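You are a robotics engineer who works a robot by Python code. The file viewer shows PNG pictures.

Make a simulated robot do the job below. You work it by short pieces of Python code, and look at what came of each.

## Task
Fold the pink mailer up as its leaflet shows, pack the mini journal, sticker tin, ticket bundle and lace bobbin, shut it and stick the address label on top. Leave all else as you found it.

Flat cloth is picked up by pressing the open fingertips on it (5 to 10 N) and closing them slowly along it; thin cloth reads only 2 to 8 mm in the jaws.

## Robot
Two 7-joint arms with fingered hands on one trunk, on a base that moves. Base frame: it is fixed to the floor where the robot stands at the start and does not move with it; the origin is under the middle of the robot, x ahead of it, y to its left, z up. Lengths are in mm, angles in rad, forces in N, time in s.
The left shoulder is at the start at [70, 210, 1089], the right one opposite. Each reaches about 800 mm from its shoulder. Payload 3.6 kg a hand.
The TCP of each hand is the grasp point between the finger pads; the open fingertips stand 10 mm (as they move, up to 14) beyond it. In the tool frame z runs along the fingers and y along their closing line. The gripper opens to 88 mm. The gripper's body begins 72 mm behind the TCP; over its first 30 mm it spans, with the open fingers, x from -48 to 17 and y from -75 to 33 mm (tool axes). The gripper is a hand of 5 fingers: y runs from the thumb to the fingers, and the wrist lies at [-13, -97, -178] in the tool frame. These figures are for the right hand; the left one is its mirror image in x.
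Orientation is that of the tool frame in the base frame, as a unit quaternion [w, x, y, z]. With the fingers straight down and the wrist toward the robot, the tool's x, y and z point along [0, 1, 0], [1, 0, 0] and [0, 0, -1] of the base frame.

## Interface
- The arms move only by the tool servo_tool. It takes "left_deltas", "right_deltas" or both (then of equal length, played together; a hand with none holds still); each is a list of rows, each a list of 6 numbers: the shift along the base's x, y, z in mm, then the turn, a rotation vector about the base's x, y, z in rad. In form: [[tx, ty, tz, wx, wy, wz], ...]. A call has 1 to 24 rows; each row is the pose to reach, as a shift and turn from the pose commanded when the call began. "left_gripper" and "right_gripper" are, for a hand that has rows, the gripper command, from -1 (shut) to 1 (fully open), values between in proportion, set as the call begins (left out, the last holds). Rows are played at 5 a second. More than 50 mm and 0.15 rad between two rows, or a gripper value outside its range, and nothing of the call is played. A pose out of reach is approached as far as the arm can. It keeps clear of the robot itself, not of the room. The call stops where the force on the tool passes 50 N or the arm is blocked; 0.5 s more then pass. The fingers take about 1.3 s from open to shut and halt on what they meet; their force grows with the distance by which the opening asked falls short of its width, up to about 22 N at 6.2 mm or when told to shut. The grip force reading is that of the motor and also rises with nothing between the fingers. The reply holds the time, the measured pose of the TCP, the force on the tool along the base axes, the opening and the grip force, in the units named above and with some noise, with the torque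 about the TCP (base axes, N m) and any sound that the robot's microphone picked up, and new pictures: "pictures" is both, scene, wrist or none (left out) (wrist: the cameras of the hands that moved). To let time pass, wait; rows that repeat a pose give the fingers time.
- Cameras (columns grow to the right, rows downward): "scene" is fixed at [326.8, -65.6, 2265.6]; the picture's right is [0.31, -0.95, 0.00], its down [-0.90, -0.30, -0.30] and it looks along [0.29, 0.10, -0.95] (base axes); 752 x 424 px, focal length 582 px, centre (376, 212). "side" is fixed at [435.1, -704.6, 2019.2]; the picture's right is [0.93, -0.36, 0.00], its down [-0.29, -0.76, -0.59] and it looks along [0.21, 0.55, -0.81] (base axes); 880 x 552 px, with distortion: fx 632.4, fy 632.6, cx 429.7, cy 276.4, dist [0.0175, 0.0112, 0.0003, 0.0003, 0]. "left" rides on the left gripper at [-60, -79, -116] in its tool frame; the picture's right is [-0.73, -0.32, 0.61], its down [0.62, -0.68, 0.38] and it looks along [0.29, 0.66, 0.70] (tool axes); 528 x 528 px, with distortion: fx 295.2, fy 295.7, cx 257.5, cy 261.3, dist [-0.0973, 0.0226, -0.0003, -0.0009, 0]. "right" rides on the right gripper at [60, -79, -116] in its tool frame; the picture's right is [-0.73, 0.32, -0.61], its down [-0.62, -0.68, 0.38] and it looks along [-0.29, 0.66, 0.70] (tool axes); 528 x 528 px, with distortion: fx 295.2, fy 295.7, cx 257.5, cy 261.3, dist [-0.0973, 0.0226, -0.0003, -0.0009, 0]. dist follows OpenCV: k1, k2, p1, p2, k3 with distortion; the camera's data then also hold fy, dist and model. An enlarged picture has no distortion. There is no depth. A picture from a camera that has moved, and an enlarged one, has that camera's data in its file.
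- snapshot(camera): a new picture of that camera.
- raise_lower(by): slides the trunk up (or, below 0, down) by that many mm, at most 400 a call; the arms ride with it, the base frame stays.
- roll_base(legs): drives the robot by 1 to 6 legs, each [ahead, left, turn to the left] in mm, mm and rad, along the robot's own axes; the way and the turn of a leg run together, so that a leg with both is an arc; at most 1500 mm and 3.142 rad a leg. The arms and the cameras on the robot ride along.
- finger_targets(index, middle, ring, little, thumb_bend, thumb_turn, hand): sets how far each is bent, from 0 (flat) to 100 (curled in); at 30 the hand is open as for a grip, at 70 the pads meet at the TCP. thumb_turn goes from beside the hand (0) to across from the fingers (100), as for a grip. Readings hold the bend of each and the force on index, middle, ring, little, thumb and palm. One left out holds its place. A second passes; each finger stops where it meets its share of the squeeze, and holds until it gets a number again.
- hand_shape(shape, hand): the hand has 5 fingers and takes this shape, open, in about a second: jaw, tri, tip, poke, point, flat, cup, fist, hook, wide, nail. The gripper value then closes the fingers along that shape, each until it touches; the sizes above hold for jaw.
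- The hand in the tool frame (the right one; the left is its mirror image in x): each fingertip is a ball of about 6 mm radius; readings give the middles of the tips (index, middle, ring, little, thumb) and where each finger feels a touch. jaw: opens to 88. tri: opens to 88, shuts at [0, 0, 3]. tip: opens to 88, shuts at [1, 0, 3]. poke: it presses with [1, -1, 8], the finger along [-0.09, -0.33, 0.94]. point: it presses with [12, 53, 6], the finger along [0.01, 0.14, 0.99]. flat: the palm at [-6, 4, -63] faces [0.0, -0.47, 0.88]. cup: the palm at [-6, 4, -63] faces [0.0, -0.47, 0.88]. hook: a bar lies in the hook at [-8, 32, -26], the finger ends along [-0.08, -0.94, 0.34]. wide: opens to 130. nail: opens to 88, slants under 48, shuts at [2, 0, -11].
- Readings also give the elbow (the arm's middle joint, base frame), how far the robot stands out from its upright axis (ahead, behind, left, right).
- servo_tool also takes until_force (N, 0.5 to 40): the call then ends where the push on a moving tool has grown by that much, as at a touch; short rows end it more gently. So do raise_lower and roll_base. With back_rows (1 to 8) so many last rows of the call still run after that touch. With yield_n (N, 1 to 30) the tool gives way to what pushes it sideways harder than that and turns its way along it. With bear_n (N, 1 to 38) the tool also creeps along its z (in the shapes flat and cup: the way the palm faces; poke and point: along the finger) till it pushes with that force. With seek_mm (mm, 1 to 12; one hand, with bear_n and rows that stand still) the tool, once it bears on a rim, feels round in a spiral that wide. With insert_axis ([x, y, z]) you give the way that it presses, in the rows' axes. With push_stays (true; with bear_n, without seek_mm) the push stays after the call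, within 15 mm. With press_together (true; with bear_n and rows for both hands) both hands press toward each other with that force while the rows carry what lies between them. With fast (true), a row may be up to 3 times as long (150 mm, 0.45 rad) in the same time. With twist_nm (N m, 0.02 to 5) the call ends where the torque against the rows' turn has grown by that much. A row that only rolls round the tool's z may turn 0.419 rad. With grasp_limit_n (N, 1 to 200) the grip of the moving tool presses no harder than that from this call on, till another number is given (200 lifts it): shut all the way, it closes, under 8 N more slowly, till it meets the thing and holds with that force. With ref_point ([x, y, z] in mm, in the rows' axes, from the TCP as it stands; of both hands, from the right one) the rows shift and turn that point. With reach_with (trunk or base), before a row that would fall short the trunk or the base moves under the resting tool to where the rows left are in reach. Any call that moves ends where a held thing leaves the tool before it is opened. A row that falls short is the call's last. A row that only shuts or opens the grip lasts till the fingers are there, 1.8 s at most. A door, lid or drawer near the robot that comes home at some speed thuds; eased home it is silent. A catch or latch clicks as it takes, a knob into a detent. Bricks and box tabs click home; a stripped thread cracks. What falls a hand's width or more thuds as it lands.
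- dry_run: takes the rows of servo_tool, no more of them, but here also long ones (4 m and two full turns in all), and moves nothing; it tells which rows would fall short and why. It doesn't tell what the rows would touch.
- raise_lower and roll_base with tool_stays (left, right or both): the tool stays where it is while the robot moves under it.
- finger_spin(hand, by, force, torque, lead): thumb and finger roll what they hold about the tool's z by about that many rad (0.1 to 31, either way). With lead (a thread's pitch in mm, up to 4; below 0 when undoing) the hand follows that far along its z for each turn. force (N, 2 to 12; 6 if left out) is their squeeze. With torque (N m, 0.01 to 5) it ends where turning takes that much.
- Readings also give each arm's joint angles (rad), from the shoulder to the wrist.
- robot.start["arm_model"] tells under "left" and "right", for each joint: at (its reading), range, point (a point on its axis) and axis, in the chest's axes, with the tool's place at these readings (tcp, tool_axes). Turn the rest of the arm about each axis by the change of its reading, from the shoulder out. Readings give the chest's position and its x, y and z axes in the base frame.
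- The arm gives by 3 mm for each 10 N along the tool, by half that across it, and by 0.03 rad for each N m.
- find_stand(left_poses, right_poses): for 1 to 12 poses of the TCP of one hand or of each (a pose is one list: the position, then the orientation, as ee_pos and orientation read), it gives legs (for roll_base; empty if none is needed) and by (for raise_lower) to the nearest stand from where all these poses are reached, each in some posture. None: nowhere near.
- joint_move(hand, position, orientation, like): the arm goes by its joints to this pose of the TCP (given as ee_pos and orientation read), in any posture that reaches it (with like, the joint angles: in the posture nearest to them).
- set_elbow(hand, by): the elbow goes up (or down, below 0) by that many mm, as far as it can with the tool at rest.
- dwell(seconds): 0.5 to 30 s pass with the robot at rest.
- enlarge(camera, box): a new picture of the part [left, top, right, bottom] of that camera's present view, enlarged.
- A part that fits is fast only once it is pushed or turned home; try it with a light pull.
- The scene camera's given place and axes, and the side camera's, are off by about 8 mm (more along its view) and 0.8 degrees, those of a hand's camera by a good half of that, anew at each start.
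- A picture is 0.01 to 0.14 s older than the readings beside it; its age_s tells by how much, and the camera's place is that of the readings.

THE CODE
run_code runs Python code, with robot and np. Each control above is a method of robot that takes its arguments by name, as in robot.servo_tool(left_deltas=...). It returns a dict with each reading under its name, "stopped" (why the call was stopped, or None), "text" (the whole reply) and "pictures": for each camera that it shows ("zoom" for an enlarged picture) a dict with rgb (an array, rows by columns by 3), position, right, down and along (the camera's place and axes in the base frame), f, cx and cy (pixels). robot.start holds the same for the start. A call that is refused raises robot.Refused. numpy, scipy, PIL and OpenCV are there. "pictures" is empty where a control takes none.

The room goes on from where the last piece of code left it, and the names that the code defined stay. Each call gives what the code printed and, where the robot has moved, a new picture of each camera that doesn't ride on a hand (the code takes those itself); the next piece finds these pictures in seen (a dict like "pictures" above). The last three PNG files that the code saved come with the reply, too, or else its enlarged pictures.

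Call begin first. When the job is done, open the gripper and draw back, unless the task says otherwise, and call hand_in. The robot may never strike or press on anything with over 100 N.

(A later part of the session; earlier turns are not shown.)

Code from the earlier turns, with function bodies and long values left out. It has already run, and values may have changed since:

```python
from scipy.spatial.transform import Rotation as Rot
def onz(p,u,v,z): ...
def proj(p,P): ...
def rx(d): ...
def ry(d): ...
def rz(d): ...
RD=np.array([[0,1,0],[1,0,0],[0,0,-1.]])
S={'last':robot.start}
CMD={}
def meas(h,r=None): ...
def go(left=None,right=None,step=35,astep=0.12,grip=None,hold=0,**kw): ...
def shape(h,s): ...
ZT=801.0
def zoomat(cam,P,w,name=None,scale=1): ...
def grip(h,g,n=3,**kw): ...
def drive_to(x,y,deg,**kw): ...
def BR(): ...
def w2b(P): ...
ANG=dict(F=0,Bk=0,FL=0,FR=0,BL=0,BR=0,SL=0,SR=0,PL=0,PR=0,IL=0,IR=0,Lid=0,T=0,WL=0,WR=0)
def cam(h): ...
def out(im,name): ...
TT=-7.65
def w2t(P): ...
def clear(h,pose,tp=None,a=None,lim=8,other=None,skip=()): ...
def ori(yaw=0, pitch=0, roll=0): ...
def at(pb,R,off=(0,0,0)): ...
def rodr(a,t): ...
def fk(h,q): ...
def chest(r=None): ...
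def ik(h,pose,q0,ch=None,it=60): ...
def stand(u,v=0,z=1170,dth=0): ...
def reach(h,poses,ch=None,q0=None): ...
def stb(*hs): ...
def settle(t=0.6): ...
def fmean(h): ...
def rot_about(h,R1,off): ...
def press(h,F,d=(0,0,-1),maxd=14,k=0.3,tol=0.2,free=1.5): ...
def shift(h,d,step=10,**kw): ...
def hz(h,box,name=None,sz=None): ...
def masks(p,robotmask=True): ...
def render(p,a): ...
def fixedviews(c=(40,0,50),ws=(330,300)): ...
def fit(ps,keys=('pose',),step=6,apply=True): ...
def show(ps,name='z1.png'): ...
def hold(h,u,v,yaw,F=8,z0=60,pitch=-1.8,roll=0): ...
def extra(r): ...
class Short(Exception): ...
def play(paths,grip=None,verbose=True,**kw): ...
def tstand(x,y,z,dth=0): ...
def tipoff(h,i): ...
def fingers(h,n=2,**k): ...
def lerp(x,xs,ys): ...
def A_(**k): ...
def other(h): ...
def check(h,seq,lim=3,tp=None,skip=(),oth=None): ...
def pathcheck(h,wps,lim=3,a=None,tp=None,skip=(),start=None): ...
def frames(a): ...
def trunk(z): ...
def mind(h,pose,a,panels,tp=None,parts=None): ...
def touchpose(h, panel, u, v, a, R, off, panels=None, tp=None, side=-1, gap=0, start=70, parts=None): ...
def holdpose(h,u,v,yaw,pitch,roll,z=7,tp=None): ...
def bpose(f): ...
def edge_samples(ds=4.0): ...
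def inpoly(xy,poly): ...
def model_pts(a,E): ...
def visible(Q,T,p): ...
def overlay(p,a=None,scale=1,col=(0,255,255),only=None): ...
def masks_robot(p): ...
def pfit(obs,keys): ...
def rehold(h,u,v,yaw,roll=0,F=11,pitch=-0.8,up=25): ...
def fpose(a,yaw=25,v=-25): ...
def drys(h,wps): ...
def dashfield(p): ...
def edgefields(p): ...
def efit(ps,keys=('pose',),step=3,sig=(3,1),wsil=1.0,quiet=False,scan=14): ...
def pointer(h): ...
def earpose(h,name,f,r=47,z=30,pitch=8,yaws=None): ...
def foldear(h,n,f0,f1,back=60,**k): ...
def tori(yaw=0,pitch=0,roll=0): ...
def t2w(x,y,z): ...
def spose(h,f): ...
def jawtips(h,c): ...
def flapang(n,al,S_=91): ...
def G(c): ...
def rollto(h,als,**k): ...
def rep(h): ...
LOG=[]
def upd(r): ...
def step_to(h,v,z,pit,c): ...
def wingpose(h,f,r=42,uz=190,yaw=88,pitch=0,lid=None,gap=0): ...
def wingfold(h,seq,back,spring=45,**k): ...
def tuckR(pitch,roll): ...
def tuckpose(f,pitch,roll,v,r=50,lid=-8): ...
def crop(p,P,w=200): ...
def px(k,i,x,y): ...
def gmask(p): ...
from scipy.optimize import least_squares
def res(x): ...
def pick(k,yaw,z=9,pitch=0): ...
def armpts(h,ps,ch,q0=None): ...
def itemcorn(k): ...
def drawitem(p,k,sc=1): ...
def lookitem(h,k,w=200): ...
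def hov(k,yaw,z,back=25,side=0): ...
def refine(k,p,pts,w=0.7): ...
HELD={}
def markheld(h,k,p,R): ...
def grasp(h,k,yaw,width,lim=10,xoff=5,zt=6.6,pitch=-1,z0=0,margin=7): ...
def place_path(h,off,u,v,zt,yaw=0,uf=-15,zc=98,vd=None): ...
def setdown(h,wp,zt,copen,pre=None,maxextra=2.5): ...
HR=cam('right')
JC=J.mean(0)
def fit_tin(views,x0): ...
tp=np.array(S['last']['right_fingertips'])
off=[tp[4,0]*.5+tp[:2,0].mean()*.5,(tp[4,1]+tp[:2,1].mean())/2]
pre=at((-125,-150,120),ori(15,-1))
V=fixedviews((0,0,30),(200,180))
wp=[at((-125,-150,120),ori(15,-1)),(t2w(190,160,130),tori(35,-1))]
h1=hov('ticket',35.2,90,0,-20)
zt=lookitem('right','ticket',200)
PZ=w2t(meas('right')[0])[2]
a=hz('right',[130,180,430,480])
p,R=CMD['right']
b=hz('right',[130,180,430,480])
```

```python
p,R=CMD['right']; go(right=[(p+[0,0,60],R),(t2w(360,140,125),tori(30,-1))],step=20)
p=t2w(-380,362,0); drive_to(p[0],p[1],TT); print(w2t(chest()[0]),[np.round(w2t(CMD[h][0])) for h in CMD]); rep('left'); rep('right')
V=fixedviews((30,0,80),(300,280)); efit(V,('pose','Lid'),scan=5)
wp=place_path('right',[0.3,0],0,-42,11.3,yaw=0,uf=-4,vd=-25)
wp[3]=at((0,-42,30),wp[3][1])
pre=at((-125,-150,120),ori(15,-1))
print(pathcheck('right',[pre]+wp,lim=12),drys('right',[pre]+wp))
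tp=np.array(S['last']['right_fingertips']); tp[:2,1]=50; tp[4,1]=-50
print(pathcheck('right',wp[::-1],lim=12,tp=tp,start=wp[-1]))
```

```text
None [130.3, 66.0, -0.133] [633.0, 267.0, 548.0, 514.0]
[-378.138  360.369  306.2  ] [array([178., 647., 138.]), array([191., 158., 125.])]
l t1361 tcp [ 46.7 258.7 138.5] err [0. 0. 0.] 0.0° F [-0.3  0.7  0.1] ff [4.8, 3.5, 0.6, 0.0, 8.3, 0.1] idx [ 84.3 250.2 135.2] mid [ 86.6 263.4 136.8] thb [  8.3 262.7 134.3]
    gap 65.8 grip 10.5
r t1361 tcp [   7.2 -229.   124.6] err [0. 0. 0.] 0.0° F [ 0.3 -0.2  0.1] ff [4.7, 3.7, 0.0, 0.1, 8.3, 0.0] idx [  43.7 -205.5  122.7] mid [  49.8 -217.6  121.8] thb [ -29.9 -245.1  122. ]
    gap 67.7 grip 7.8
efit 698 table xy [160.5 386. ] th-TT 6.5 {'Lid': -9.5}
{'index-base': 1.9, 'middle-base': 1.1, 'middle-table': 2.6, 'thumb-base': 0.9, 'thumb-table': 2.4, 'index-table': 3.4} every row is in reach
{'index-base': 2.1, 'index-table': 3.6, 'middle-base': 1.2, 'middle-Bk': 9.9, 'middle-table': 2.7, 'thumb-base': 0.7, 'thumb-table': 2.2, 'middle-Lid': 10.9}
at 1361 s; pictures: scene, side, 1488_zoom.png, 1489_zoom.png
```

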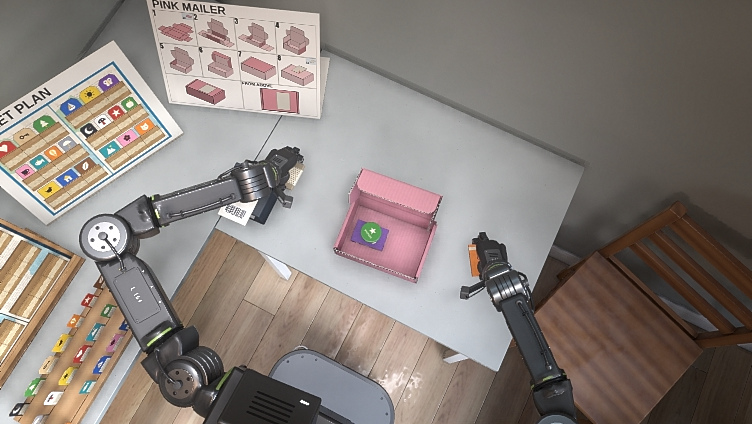

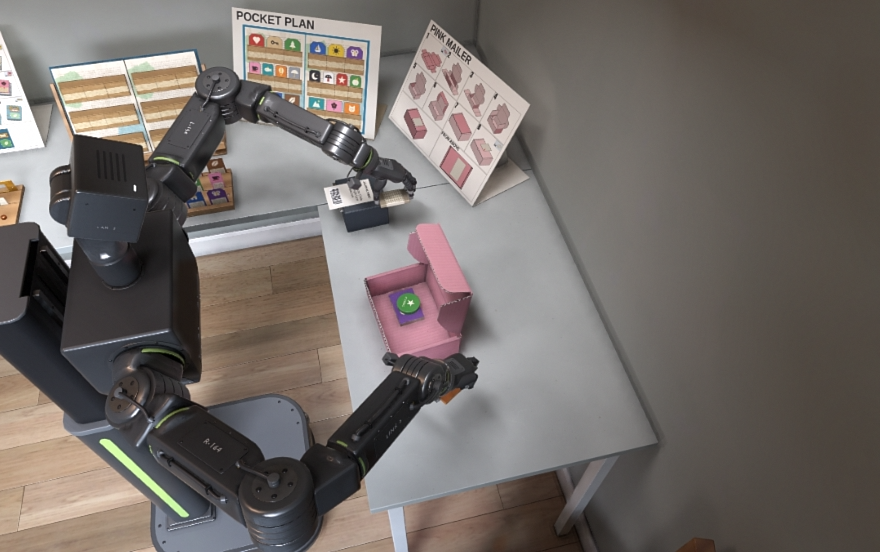

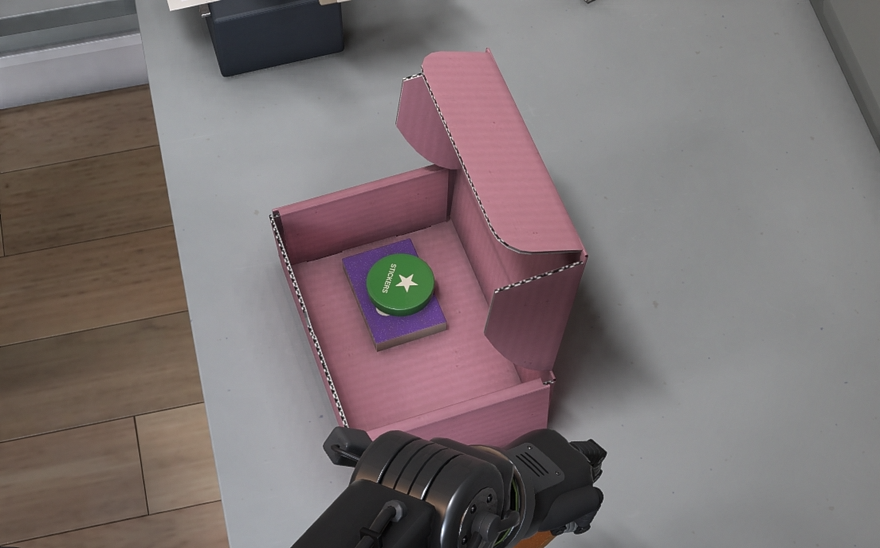

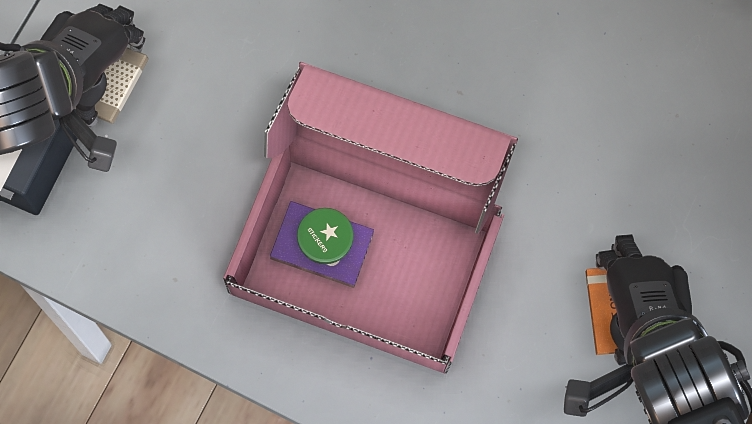

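```python
wp=place_path('right',[0.3,0],-2,-42,11.3,yaw=0,uf=-5,vd=-25)
wp[3]=at((-2,-42,28),wp[3][1])
setdown('right',wp,11.3,49,pre=pre)
go(right=[at((-125,-150,120),ori(15,-1)),at((-60,-270,130),ori(30,-1))])
V=fixedviews((0,0,30),(200,180)); efit(V,('pose',),scan=4); out(V[0]['rgb'],'z1.png'); out(V[1]['rgb'],'z2.png')
ZL=hz('left',[130,180,430,480],'z3.png')
```

```text
z 11.7 f -0.1
  z 12.1 f 2.9
r t1380 tcp [ -3.2 -42.4  10. ] err [-1.2 -0.1 -1.3] 0.2° F [ 0.2 -0.1  1.4] ff [0.0, 0.4, 0.0, 0.0, 0.2, 0.0] idx [ 46.3 -34.6   7.8] mid [ 47.2 -50.1   7.8] thb [-52.2 -42.9   8.3]
    gap 80.4 grip 0.0
efit 3712 table xy [159.4 385.1] th-TT 6.3 {}
at 1388 s; pictures: scene, side, z1.png, z2.png, z3.png
```

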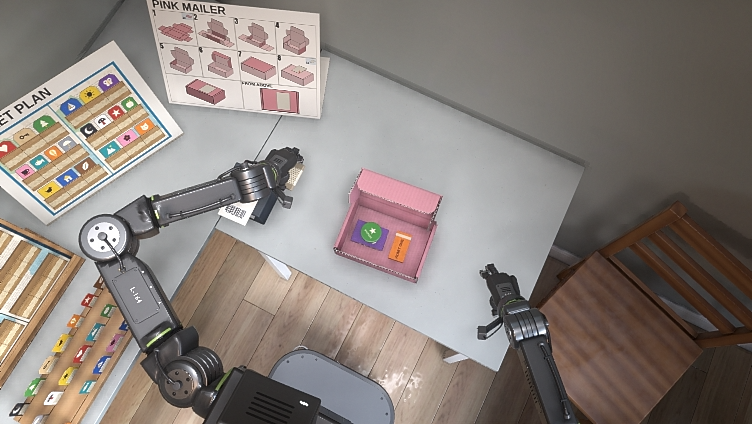

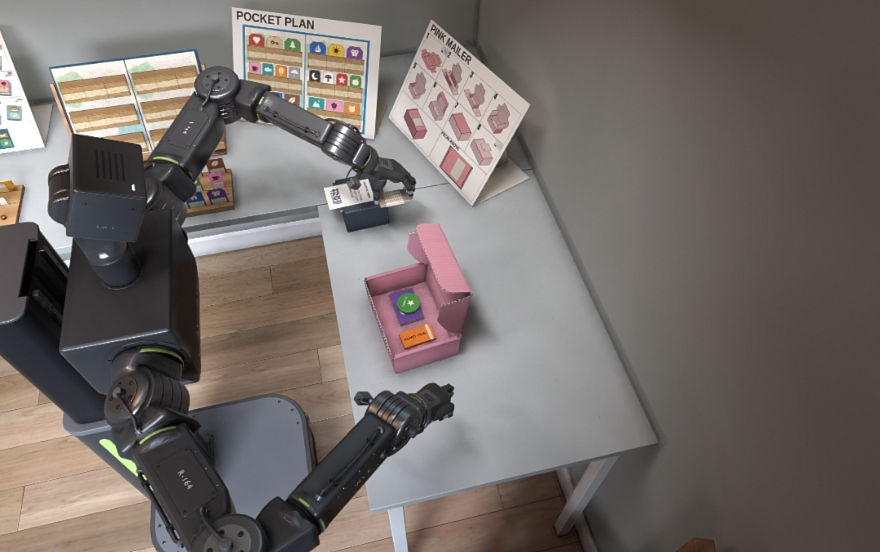

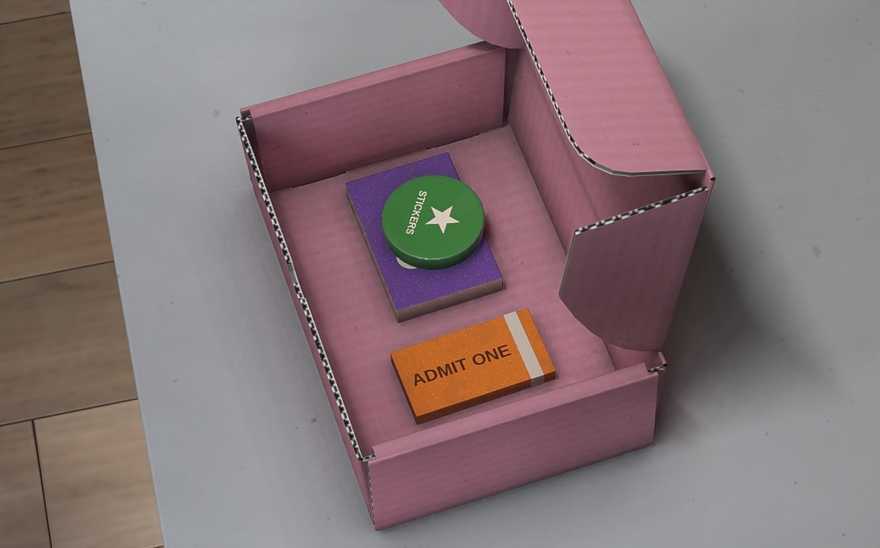

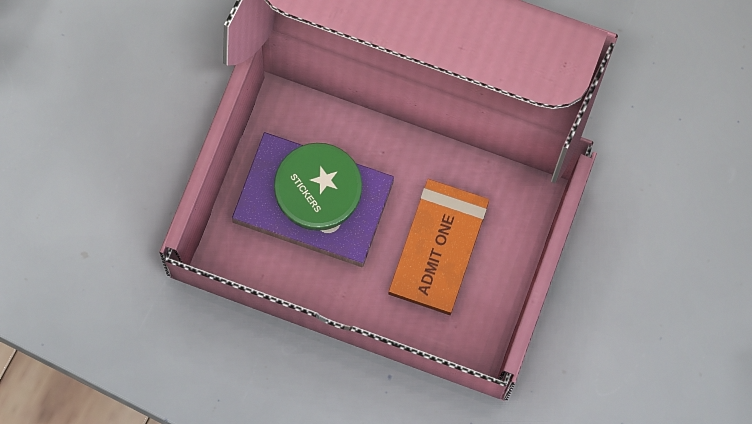

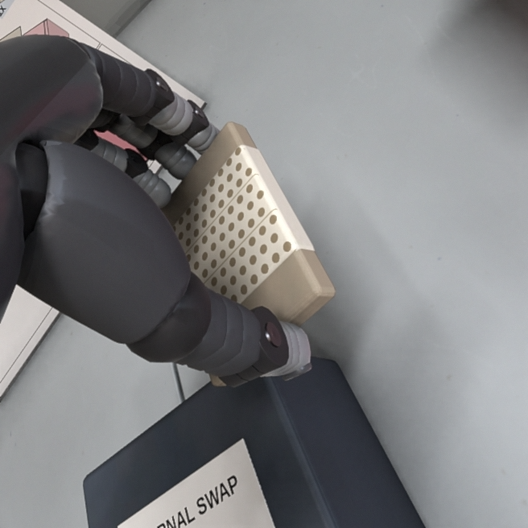

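```python
TK=np.array([w2b(onz(V[1],u,v,ZT+9.5)) for u,v in ((427,179),(490,197),(452,310),(389,291))]); print(np.round(TK,1),TK.mean(0)); TC=TK.mean(0)
Zs=zoomat('side',CMD['left'][0],110,'z1.png'); Zc=zoomat('scene',CMD['left'][0],110,'z2.png')
p,R=meas('left')
def bob(x):
    Rm=Rot.from_euler('yz',[x[3],x[4]],degrees=True).as_matrix()
    return np.array([p+R@(x[:3]+Rm@[a*24.5,b*34.5,c*4]) for a,b,c in ((-1,1,-1),(-1,-1,-1),(-1,1,1),(-1,-1,1),(1,-1,1))])
obs=np.array([(225,122),(318,295),(243,125),(336,289),(213,386)])
f=least_squares(lambda x:(proj(ZL,bob(x))-obs).ravel(),[5,0,4,0,0]); print(np.round(f.x,1),np.round(f.fun,1))
```

```text
[[ 39.3 -18.3   9.5]
 [ 42.1 -58.4   9.5]
 [-32.5 -60.4   9.5]
 [-34.9 -20.6   9.5]] [  3.515 -39.439   9.5  ]
[ 6.2  1.   2.8 -4.4 -1.6] [ 1.2 -2.8  0.8 -4.1 -2.2  2.  -1.3  5.4  1.4 -0.5]
at 1388 s; pictures: z1.png, z2.png
```

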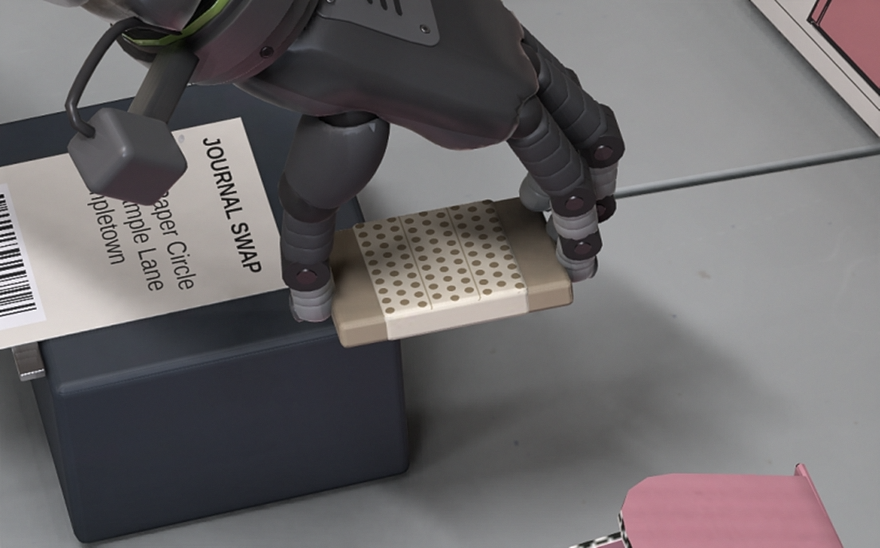

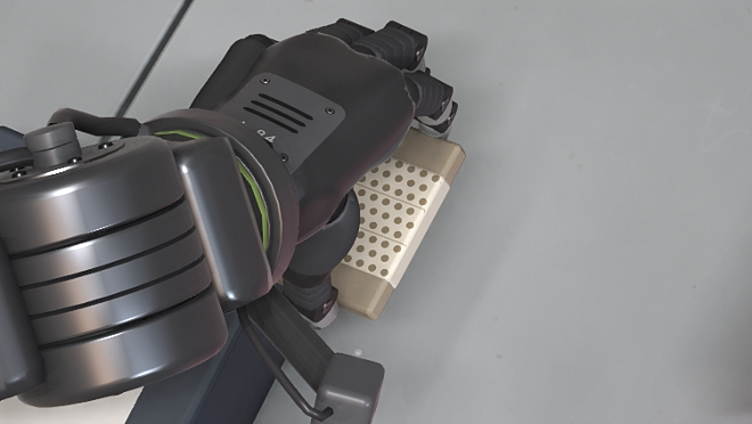

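```python
wp=place_path('left',[6,1],TC[0]-1.5,TC[1]-0.5,18.5,yaw=1.5,uf=-2)
pre=at((-115,150,130),ori(-10,-1))
print(pathcheck('left',[pre]+wp,lim=12),drys('left',[pre]+wp))
def setdown2(h,wp,copen,pre=None,maxextra=3.5,ftouch=1.2):
    go(**{h:([pre] if pre else [])+wp[:2]},step=25); go(**{h:wp[2:4]},step=12); settle()
    f0=np.mean([(settle(0.5),fmean(h)[2])[1] for _ in range(2)])
    p,R=wp[4]; p=p+[0,0,2.5]; go(**{h:(p,R)},step=3)
    for i in range(int(maxextra+2.5)+1):
        r=settle(0.6); f=fmean(h)[2]-f0; print('  z %.1f f %.1f'%(w2b(meas(h)[0])[2],f))
        if f>ftouch: break
        p=p-[0,0,1.0]; go(**{h:(p,R)})
    out(cam(h)['rgb'],'z3.png')
    grip(h,G(copen),n=5,grasp_limit_n=200); settle(); rep(h)
    go(**{h:[(p+[0,0,25],R)]},step=6); go(**{h:[wp[2],wp[1],wp[0]]},step=20)
setdown2('left',wp,47,pre=pre)
go(left=[at((-125,150,130),ori(-15,-1))])
V=fixedviews((0,0,30),(200,180)); efit(V,('pose',),scan=4); out(V[0]['rgb'],'z1.png'); out(V[1]['rgb'],'z2.png')
```

```text
{'index-base': 7.2, 'index-table': 8.7, 'middle-base': 7.7, 'middle-table': 9.2, 'ring-base': 11.0, 'thumb-base': 6.8, 'thumb-table': 8.3} every row is in reach
  z 24.4 f 7.8
l t1402 tcp [  2.3 -45.4  25.7] err [1.2 0.6 4.7] 0.8° F [0.2 0.4 0.1] ff [0.0, 0.0, 0.1, 0.0, 0.1, 0.0] idx [ 47.2 -49.6  23.2] mid [ 49.7 -35.7  24.5] thb [-45.7 -46.2  21.7]
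    gap 81.4 grip 0.1
  >> left hand out of reach, approached as far as the arm can: row 6 (row 6: joint 4 at its end (1 is at the shoulder); short by 34.0 mm and 0.052 rad)
Traceback (most recent call last):
  File "code140", line 17, in <module>
    go(left=[at((-125,150,130),ori(-15,-1))])
    ~~^^^^^^^^^^^^^^^^^^^^^^^^^^^^^^^^^^^^^^^
  File "code6", line 57, in go
    return play(paths,grip,**kw)
  File "code27", line 30, in play
    sync(h); raise Short('%s off by %.1f mm %.3f rad'%(h,e,ea))
             ^^^^^^^^^^^^^^^^^^^^^^^^^^^^^^^^^^^^^^^^^^^^^^^^^^
Short: left off by 32.7 mm 0.051 rad
at 1408 s; pictures: scene, side, z3.png
```

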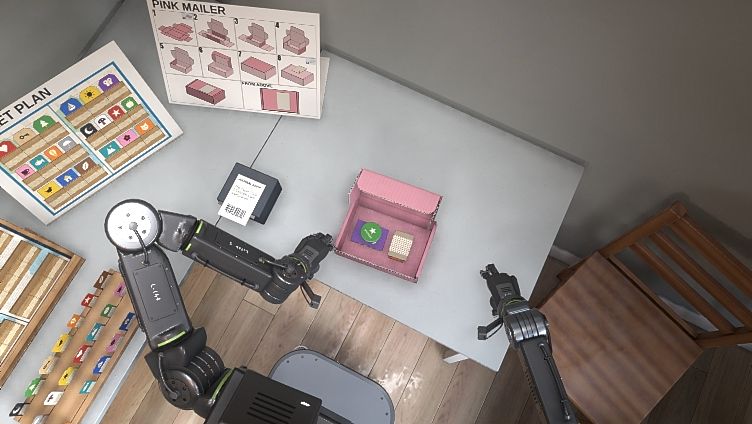

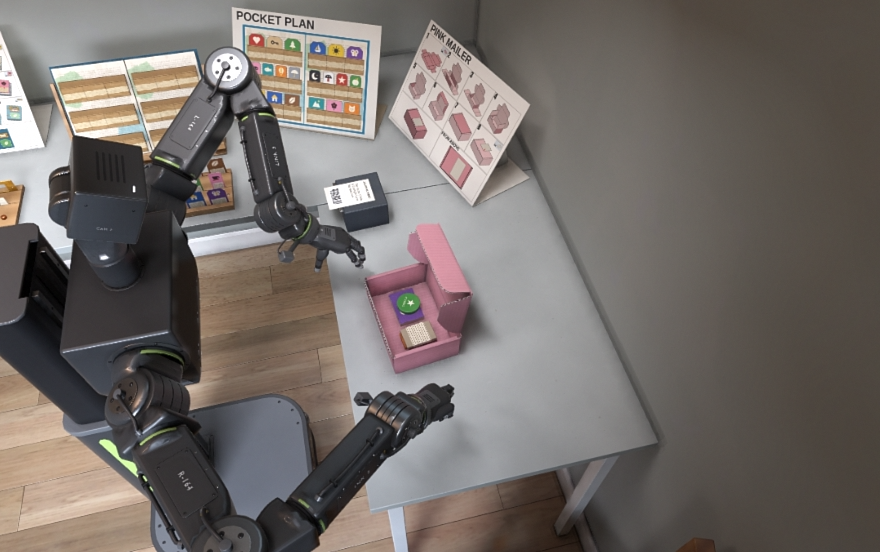

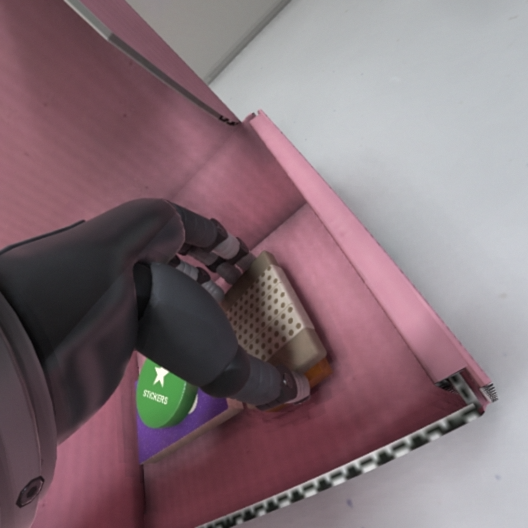

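```python
stb(); print(S['last']['left_joint angles'], chest()[0])
V=fixedviews((0,0,30),(200,180)); out(V[0]['rgb'],'z1.png'); out(V[1]['rgb'],'z2.png')
V=fixedviews((30,0,110),(280,260)); HL=cam('left'); efit(V+[HL],('pose','Lid','T','WL','WR'),scan=4); out(overlay(HL),'z3.png')
print([l for t in LOG[-12:] for l in t.split('\n') if 'heard' in l or 'reach' in l])
```

```text
l t1408 tcp [-124.7  117.6  126.3] err [0. 0. 0.] 0.0° F [ 0.  -0.1  0.2] ff [0.0, 0.0, 0.0, 0.0, 0.0, 0.0] idx [-82.  103.1 123.3] mid [-76.4 116.  124.4] thb [-171.6  127.9  122.8]
r t1408 tcp [ -58.3 -273.   128.2] err [-0.3 -3.7 -1.8] 0.3° F [ 0.  -0.5  0. ] ff [0.0, 0.0, 0.1, 0.1, 0.0, 0.0] idx [ -19.4 -241.5  126.3] mid [ -11.9 -254.6  125. ] thb [-100.4 -298.1  126.2]
[2.234, 0.784, -2.278, 2.515, 0.949, -1.121, 1.785] [ 133.1   62.4 1105.1]
efit 2034 table xy [160.8 385.3] th-TT 6.3 {'Lid': -9.5, 'T': 78.8, 'WL': 84.0, 'WR': 95.0}
['left hand out of reach, approached as far as the arm can: row 6 (row 6: joint 4 at its end (1 is at the shoulder); short by 34.0 mm and 0.052 rad)']
at 1408 s; pictures: z1.png, z2.png, z3.png
```

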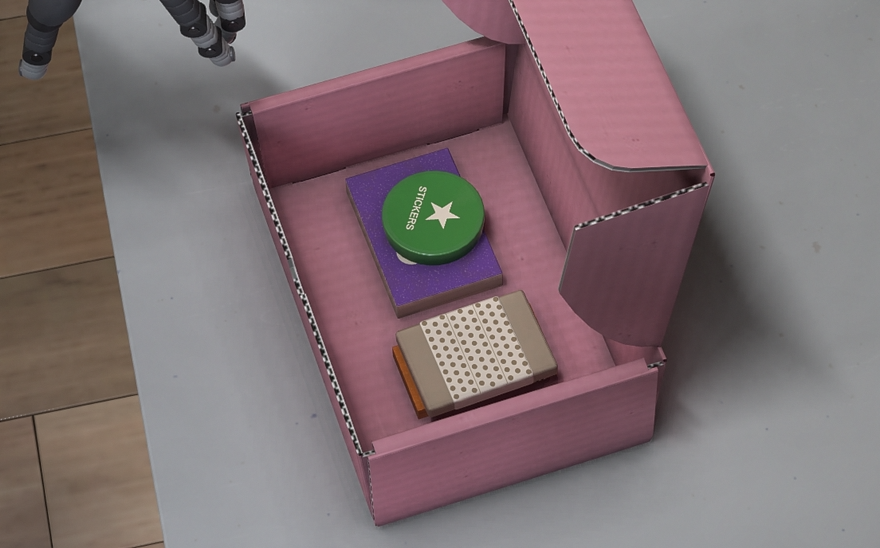

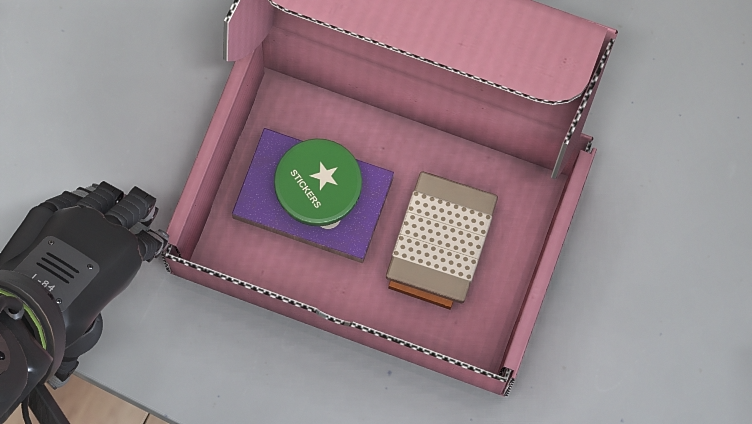

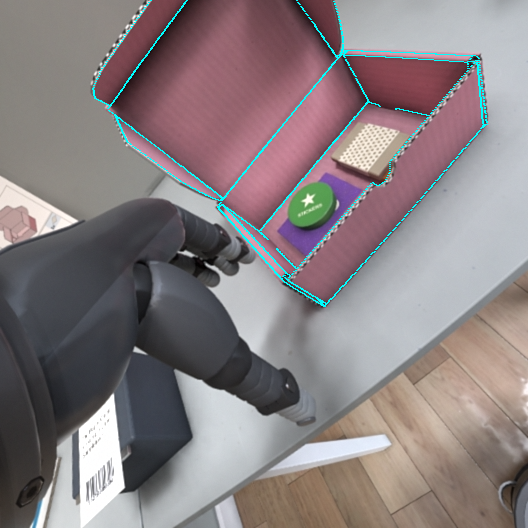

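```python
JT={c:np.array(jawtips('right',c),float) for c in (50,32)}
JT[50]=np.array([[5,49,2],[-9,50,3],[-23,50,0],[-36,48,-16],[0,-50,1]],float)
def lidpose(th,a,pitch,roll=0,v=-2,tp=None,T=None,gap=0,yaw=0):
    tp=JT[50] if tp is None else tp
    A=A_(Lid=th); 
    if T is not None: A['T']=T
    R=BR()@rz(yaw)@ry(pitch)@rx(roll)@RD
    return touchpose('right','Lid',281-a,v,A,R,tp[1],tp=tp,start=30,gap=gap,parts=['index','middle','ring']),A
SEQ=[(-9.5,10,0),(5,15,0),(20,20,-2),(35,25,-5),(48,29,-10),(57,32,-14)]
for roll in (0,15):
  for th,a,pt in SEQ:
    ps,A=lidpose(th,a,pt,roll); print(roll,th,np.round(w2b(ps[0])),clear('right',ps,tp=JT[50],a=A,lim=9))
def fistpose(du=0,v=0,yaw=-92,z=12): return at((71.5+1.5+22+du,v+12,z),ori(yaw,0))
for sx,sz in ((-380,1105),(-380,1180),(-340,1180),(-340,1250),(-380,1250)):
    ch=tstand(sx,365,sz)
    print(sx,sz,'fist',reach('left',[fistpose()],ch,[1.3,0.8,-1.6,1.4,2,-0.9,-1.1])[0])
    for roll in (0,15):
        seq=[lidpose(th,a,pt,roll)[0] for th,a,pt in SEQ]+[at((-50,0,120),tuckR(-24,roll)),at((-60,0,95),tuckR(-24,roll)),at((-80,0,68),tuckR(-20,roll))]
        print('   ',roll,reach('right',seq,ch,ik('right',seq[0],S['last']['right_joint angles'],ch,it=120)[0])[0])
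```

```text
0 -9.5 [ 56.   7. 199.] {'index-Lid': 0.0, 'index-T': 0.0, 'middle-Lid': 3.2, 'middle-T': 5.1, 'ring-Lid': 1.3, 'ring-T': 1.3, 'little-Lid': 2.7, 'little-T': 2.7}
0 5 [ 22.   7. 198.] {'index-Lid': -0.0, 'index-T': 0.8, 'middle-Lid': 0.9, 'middle-T': 6.9, 'ring-Lid': 1.1, 'ring-T': 1.9, 'little-Lid': 1.4, 'little-T': 1.4}
0 20 [ -9.   7. 187.] {'index-Lid': 0.0, 'index-T': 4.3, 'middle-Lid': 0.7, 'ring-Lid': 1.5, 'ring-T': 5.9, 'little-Lid': 4.1, 'little-T': 4.1}
0 35 [-35.   7. 168.] {'index-Lid': 0.0, 'middle-Lid': 0.4, 'ring-Lid': 1.8, 'little-Lid': 7.9, 'little-T': 8.3}
0 48 [-53.   7. 145.] {'index-Lid': -0.0, 'middle-Lid': 0.2, 'ring-Lid': 2.0}
0 57 [-62.   7. 127.] {'index-Lid': -0.0, 'middle-Lid': 0.1, 'ring-Lid': 2.1}
15 -9.5 [ 56.   6. 201.] {'index-Lid': 0.0, 'index-T': 0.0, 'middle-Lid': 3.1, 'middle-T': 5.1, 'ring-Lid': 1.2, 'ring-T': 1.2, 'little-Lid': -1.3, 'little-T': -1.3}
15 5 [ 21.   6. 201.] {'index-Lid': 0.0, 'index-T': 0.5, 'middle-Lid': 0.7, 'middle-T': 6.7, 'ring-Lid': 0.6, 'ring-T': 1.1, 'little-Lid': -2.3, 'little-T': -2.3}
15 20 [-10.   6. 189.] {'index-Lid': 0.6, 'index-T': 4.6, 'middle-Lid': 0.2, 'ring-Lid': 0.0, 'ring-T': 4.3, 'little-Lid': 0.0, 'little-T': 0.0}
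15 35 [-36.   6. 170.] {'index-Lid': 1.7, 'middle-Lid': 0.4, 'ring-Lid': 0.0, 'little-Lid': 4.1, 'little-T': 4.6}
15 48 [-53.   6. 148.] {'index-Lid': 2.4, 'middle-Lid': 0.4, 'ring-Lid': -0.0, 'little-Lid': 5.7, 'little-T': 8.7}
15 57 [-62.   6. 130.] {'index-Lid': 2.8, 'middle-Lid': 0.5, 'ring-Lid': 0.0, 'little-Lid': 6.6}
-380 1105 fist [(0, 0.25)]
    0 [(0, 0.3), (0, 0.3), (0, 0.29), (0, 0.28), (0, 0.24), (0, 0.19), (0, 0.08), (0, 0.04), (0, 0.04)]
    15 [(0, 0.4), (0, 0.38), (0, 0.37), (0, 0.35), (0, 0.29), (0, 0.23), (0, 0.15), (0, 0.11), (0, 0.09)]
-380 1180 fist [(12, 0.29)]
    0 [(0, 0.32), (0, 0.3), (0, 0.28), (0, 0.25), (0, 0.18), (0, 0.12), (0, 0.0), (0, 0.0), (0, 0.0)]
    15 [(0, 0.42), (0, 0.39), (0, 0.36), (0, 0.32), (0, 0.25), (0, 0.2), (0, 0.17), (0, 0.19), (0, 0.2)]
-340 1180 fist [(0, 0.41)]
    0 [(0, 0.3), (0, 0.29), (0, 0.27), (0, 0.23), (0, 0.15), (0, 0.08), (0, 0.0), (0, 0.0), (0, 0.0)]
    15 [(0, 0.39), (0, 0.36), (0, 0.33), (0, 0.27), (0, 0.18), (0, 0.1), (0, 0.05), (0, 0.11), (0, 0.15)]
-340 1250 fist [(0, 0.4)]
    0 [(0, 0.29), (0, 0.27), (0, 0.23), (0, 0.17), (0, 0.08), (0, 0.0), (0, 0.0), (14, 0.0), (10, 0.0)]
    15 [(0, 0.4), (0, 0.36), (0, 0.31), (0, 0.25), (0, 0.17), (0, 0.13), (0, 0.23), (0, 0.32), (0, 0.37)]
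-380 1250 fist [(51, 0.37)]
    0 [(0, 0.32), (0, 0.3), (0, 0.26), (0, 0.21), (0, 0.13), (0, 0.06), (0, 0.0), (0, 0.0), (0, 0.0)]
    15 [(0, 0.44), (0, 0.4), (0, 0.36), (0, 0.32), (0, 0.26), (0, 0.24), (0, 0.31), (0, 0.37), (0, 0.39)]
at 1408 s; pictures: none, as the robot has not moved
```

```python
wl=[at((-90,200,140),ori(-40,0)),at((20,230,140),ori(-80,0))]; print(pathcheck('left',wl,lim=15),drys('left',wl))
go(left=wl); shape('left','fist'); settle(); print(S['last']['left_fingertips'])
shape('right','jaw'); grip('right',1,n=3); settle(); JT[50]=np.array(S['last']['right_fingertips']); print(JT[50].tolist())
p0,A0=lidpose(-9.5,9,8,6,gap=10)
up=(p0[0]+[0,0,50],p0[1]); up2=(up[0]+BR()@[-40,-170,0],p0[1])
print(pathcheck('right',[up2,up,p0],lim=9),drys('right',[up2,up,p0]))
go(right=[up2,up]); go(right=p0,step=10); settle(); stb('right')
V=fixedviews((60,0,150),(300,280)); show(V)
```

```text
{} every row is in reach
[[-4.0, -3.8, -47.7], [7.8, -5.9, -47.7], [19.9, -8.2, -52.7], [31.3, -8.2, -55.9], [-17.2, 14.7, -16.3]]
[[4.5, 48.9, 2.9], [-8.9, 50.3, 4.3], [-23.4, 50.0, 0.0], [-35.8, 45.5, -14.6], [0.0, -50.2, 0.9]]
{'thumb-T': 6.1, 'little-Lid': 8.9, 'little-T': 8.9} every row is in reach
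r t1424 tcp [ 65.4   7.8 207.6] err [-1.2  1.4 -0. ] 0.2° F [-0.2  0.1 -0.1] ff [0.0, 0.1, 0.1, 0.0, 0.0, 0.1] idx [113.6  12.5 198.4] mid [114.5  -0.7 195.5] thb [ 15.6   8.1 213.7]
at 1425 s; pictures: scene, side, z1.png
```

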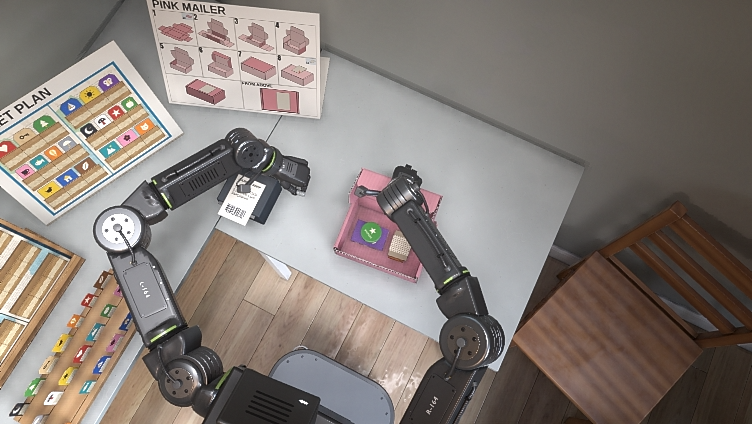

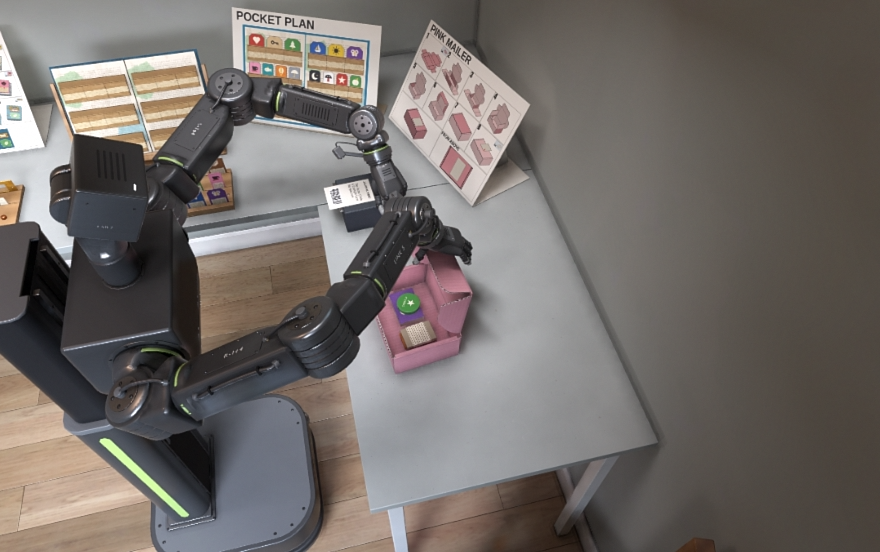

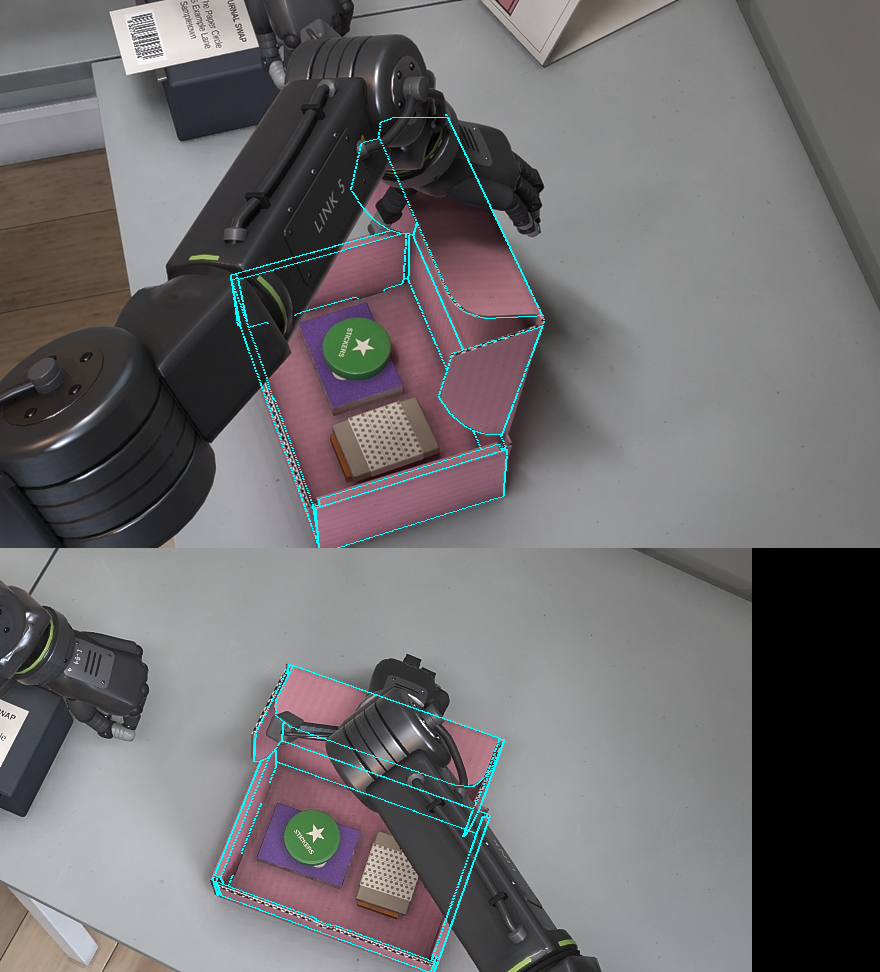

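```python
def lidgo(seq,step=8):
    wp=[lidpose(th,a,pt,ro)[0] for th,a,pt,ro in seq]
    go(right=wp,step=step); settle(); stb('right'); ANG['Lid']=seq[-1][0]
def lookbox(keys=('pose','Lid'),scan=8,c=(10,0,90),ws=(260,240)):
    global V,HL,HR
    V=fixedviews(c,ws); HL=cam('left'); HR=cam('right'); efit(V+[HL,HR],keys,scan=scan); show(V); out(np.hstack([overlay(HL),overlay(HR)]),'z2.png')
lidgo([(-9.5,10,8,6),(-2,13,6,6),(6,16,4,6),(13,19,2,6),(20,22,0,6)])
lookbox()
```

```text
r t1430 tcp [ -9.3   8.5 189.1] err [-0.2  2.1 -0.3] 0.5° F [ 1.1 -0.1  1.1] ff [0.9, 0.0, 0.0, 0.0, 0.0, 0.1] idx [ 39.8  13.6 187.7] mid [ 40.9  -0.1 183.5] thb [-59.5   8.9 188.6]
efit 1994 table xy [133.  382.6] th-TT 6.7 {'Lid': 7.8}
at 1431 s; pictures: scene, side, z1.png, z2.png
```

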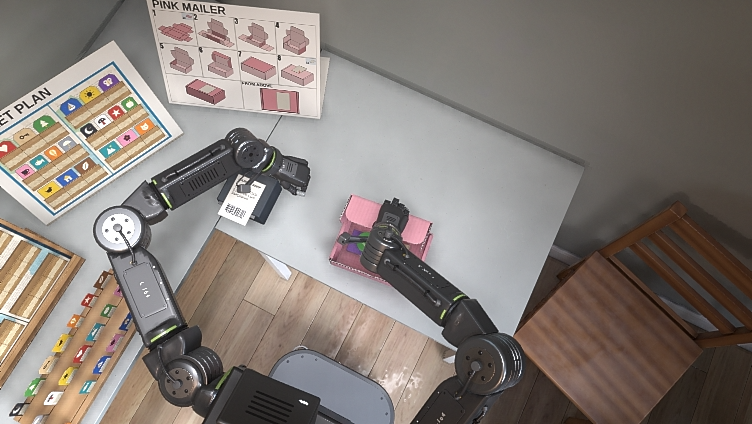

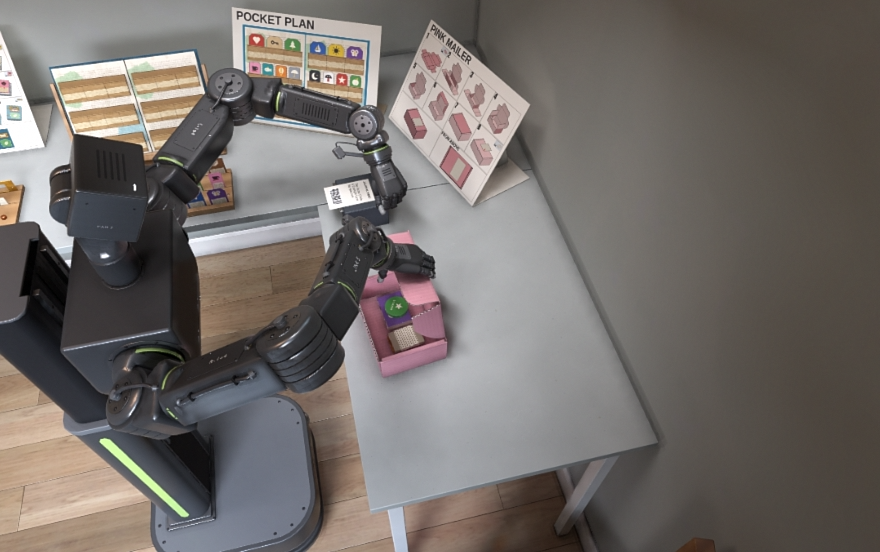

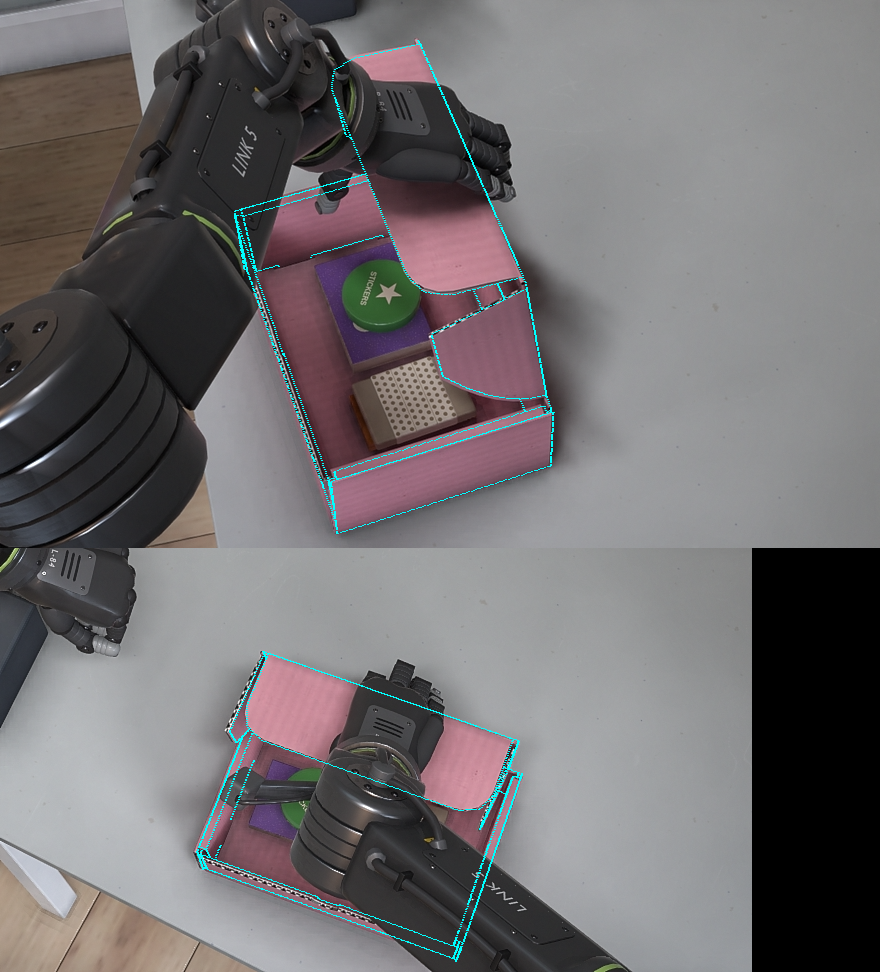

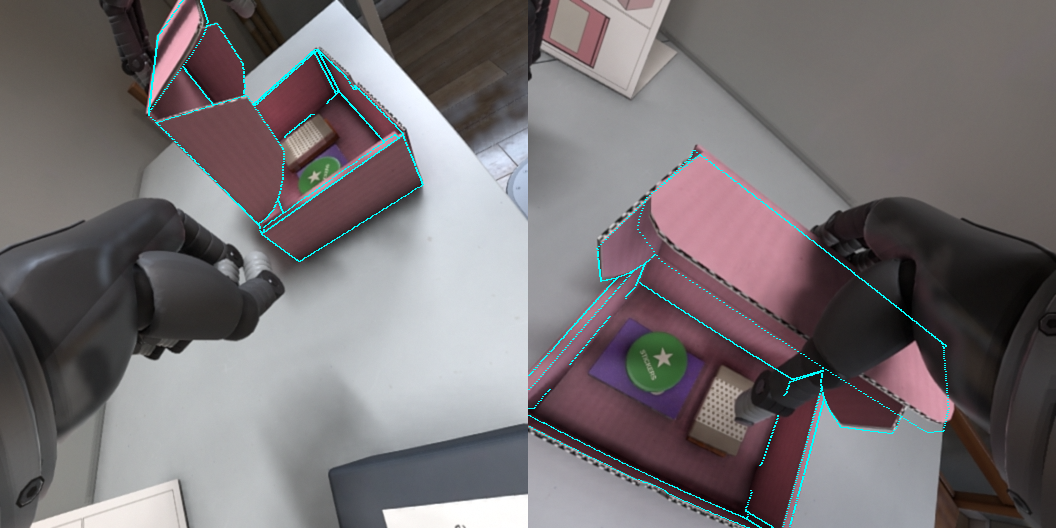

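```python
shape('left','jaw'); grip('left',G(20),n=4); settle()
for yaw,pt,ro,v in ((0,-8,0,60),(0,-8,-12,60),(-10,-8,-10,60)):
    R=BR()@rz(yaw)@ry(pt)@rx(ro)@RD
    pf=at((-72,v,58),R); upf=at((-78,v,110),R); side=at((-110,170,125),ori(-40,-5))
    print(yaw,pt,ro,pathcheck('left',[side,upf,pf],lim=7),drys('left',[side,upf,pf]))
    for th,a,p_ in ((20,27,0),(30,31,-3),(35,33,-5)):
        ps,A=lidpose(th,a,p_,6); print('    ',th,clear('left',pf,tp=jawtips('left',8),a=A,lim=14,other=(ps,JT[50]),skip=('F','FL','IL','PL','SL')))
```

```text
0 -8 0 {'little-PL': -0.4, 'little-IL': -0.4, 'little-FL': 3.3, 'little-SL': 5.6} left hand would fall short: row 1, 2, 3 (row 1: joint 4 at its end (1 is at the shoulder); short by 7.0 mm and 0.035 rad; another posture of the arm reaches the last pose; with reach_with the robot looks for a place from which the
     20 {}
     30 {}
     35 {}
0 -8 -12 {'little-PL': -2.7, 'little-IL': -2.7, 'little-FL': 0.7, 'little-SL': 2.9} left hand would fall short: row 1, 2 (row 1: joint 4 at its end (1 is at the shoulder); short by 7.0 mm and 0.035 rad; another posture of the arm reaches the last pose; with reach_with the robot looks for a place from which the ro
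     20 {}
     30 {}
     35 {'ring-WL': 11.9, 'palm-WL': 13.5}
-10 -8 -10 {'little-PL': 1.8, 'little-IL': 1.8, 'little-FL': 5.2} left hand would fall short: row 1, 2 (row 1: joint 4 at its end (1 is at the shoulder); short by 7.0 mm and 0.035 rad; another posture of the arm reaches the last pose; with reach_with the robot looks for a place from which the ro
     20 {}
     30 {}
     35 {'ring-WL': 10.5, 'little-WL': 7.3, 'palm-WL': 9.8}
at 1438 s; pictures: scene, side
```

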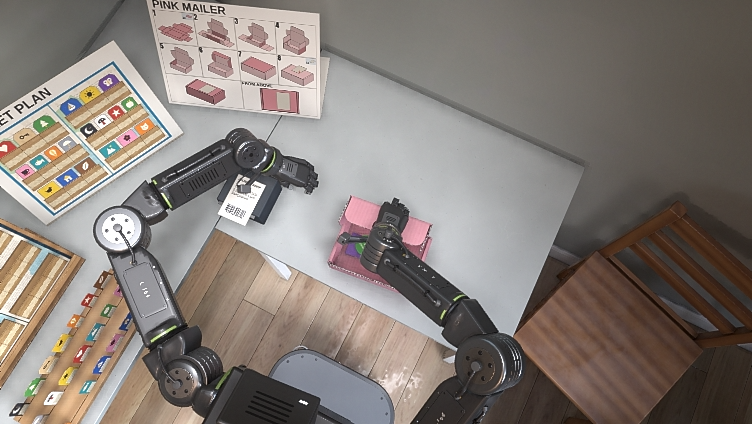

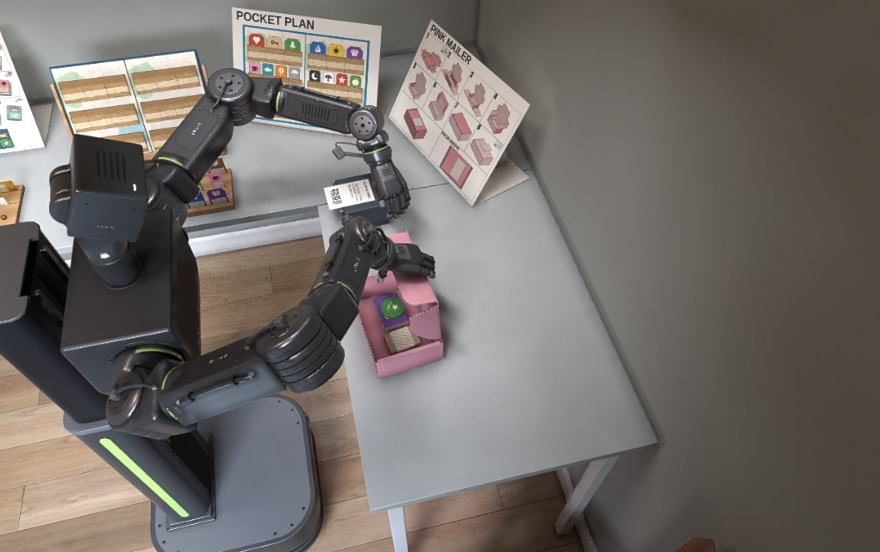

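```python
shift('right',(22,0,6),step=8); settle(); stb('right')
ANG['Lid']=-3; lookbox()
p=t2w(-405,362,0); drive_to(p[0],p[1],TT,tool_stays='both'); stb()
R=BR()@rz(-3)@ry(-8)@RD
pf=at((-72,46,58),R); upf=at((-78,46,105),R); side=at((-95,150,125),ori(-15,-5))
print(pathcheck('left',[side,upf,pf],lim=7),drys('left',[side,upf,pf]))
```

```text
r t1440 tcp [ 40.5   7.8 195.3] err [-0.5  1.9 -0.1] 0.1° F [-0.1  0.2 -0.2] ff [0.0, 0.0, 0.0, 0.1, 0.2, 0.1] idx [ 90.4  12.3 193.9] mid [ 90.7  -0.9 190.1] thb [-10.4   7.6 193.9]
efit 2613 table xy [122.4 381. ] th-TT 6.5 {'Lid': -2.8}
None [109.6, 66.5, -0.134] [642.0, 267.0, 517.0, 319.0]
l t1441 tcp [ 57.2 228.2 139.9] err [0. 0. 0.] 0.0° F [ 0.4  0.5 -0.4] ff [0.0, 0.0, 0.0, 0.0, 0.0, 0.1] idx [ 55.5 207.5 137.1] mid [ 69.6 209.7 136.8] thb [ 53.7 249.2 136.9]
r t1441 tcp [ 50.3   9.6 196.8] err [0. 0. 0.] 0.0° F [0.3 0.1 0.5] ff [0.1, 0.0, 0.0, 0.1, 0.0, 0.0] idx [100.2  14.2 195.4] mid [100.5   1.1 191.6] thb [  0.2  10.1 196.2]
{} left hand would fall short: row 1 (row 1: joint 4 at its end (1 is at the shoulder); short by 4.0 mm and 0.017 rad; another posture of the arm reaches the last pose; with reach_with the robot looks for a place from which the rows
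at 1441 s; pictures: scene, side, z1.png, z2.png
```

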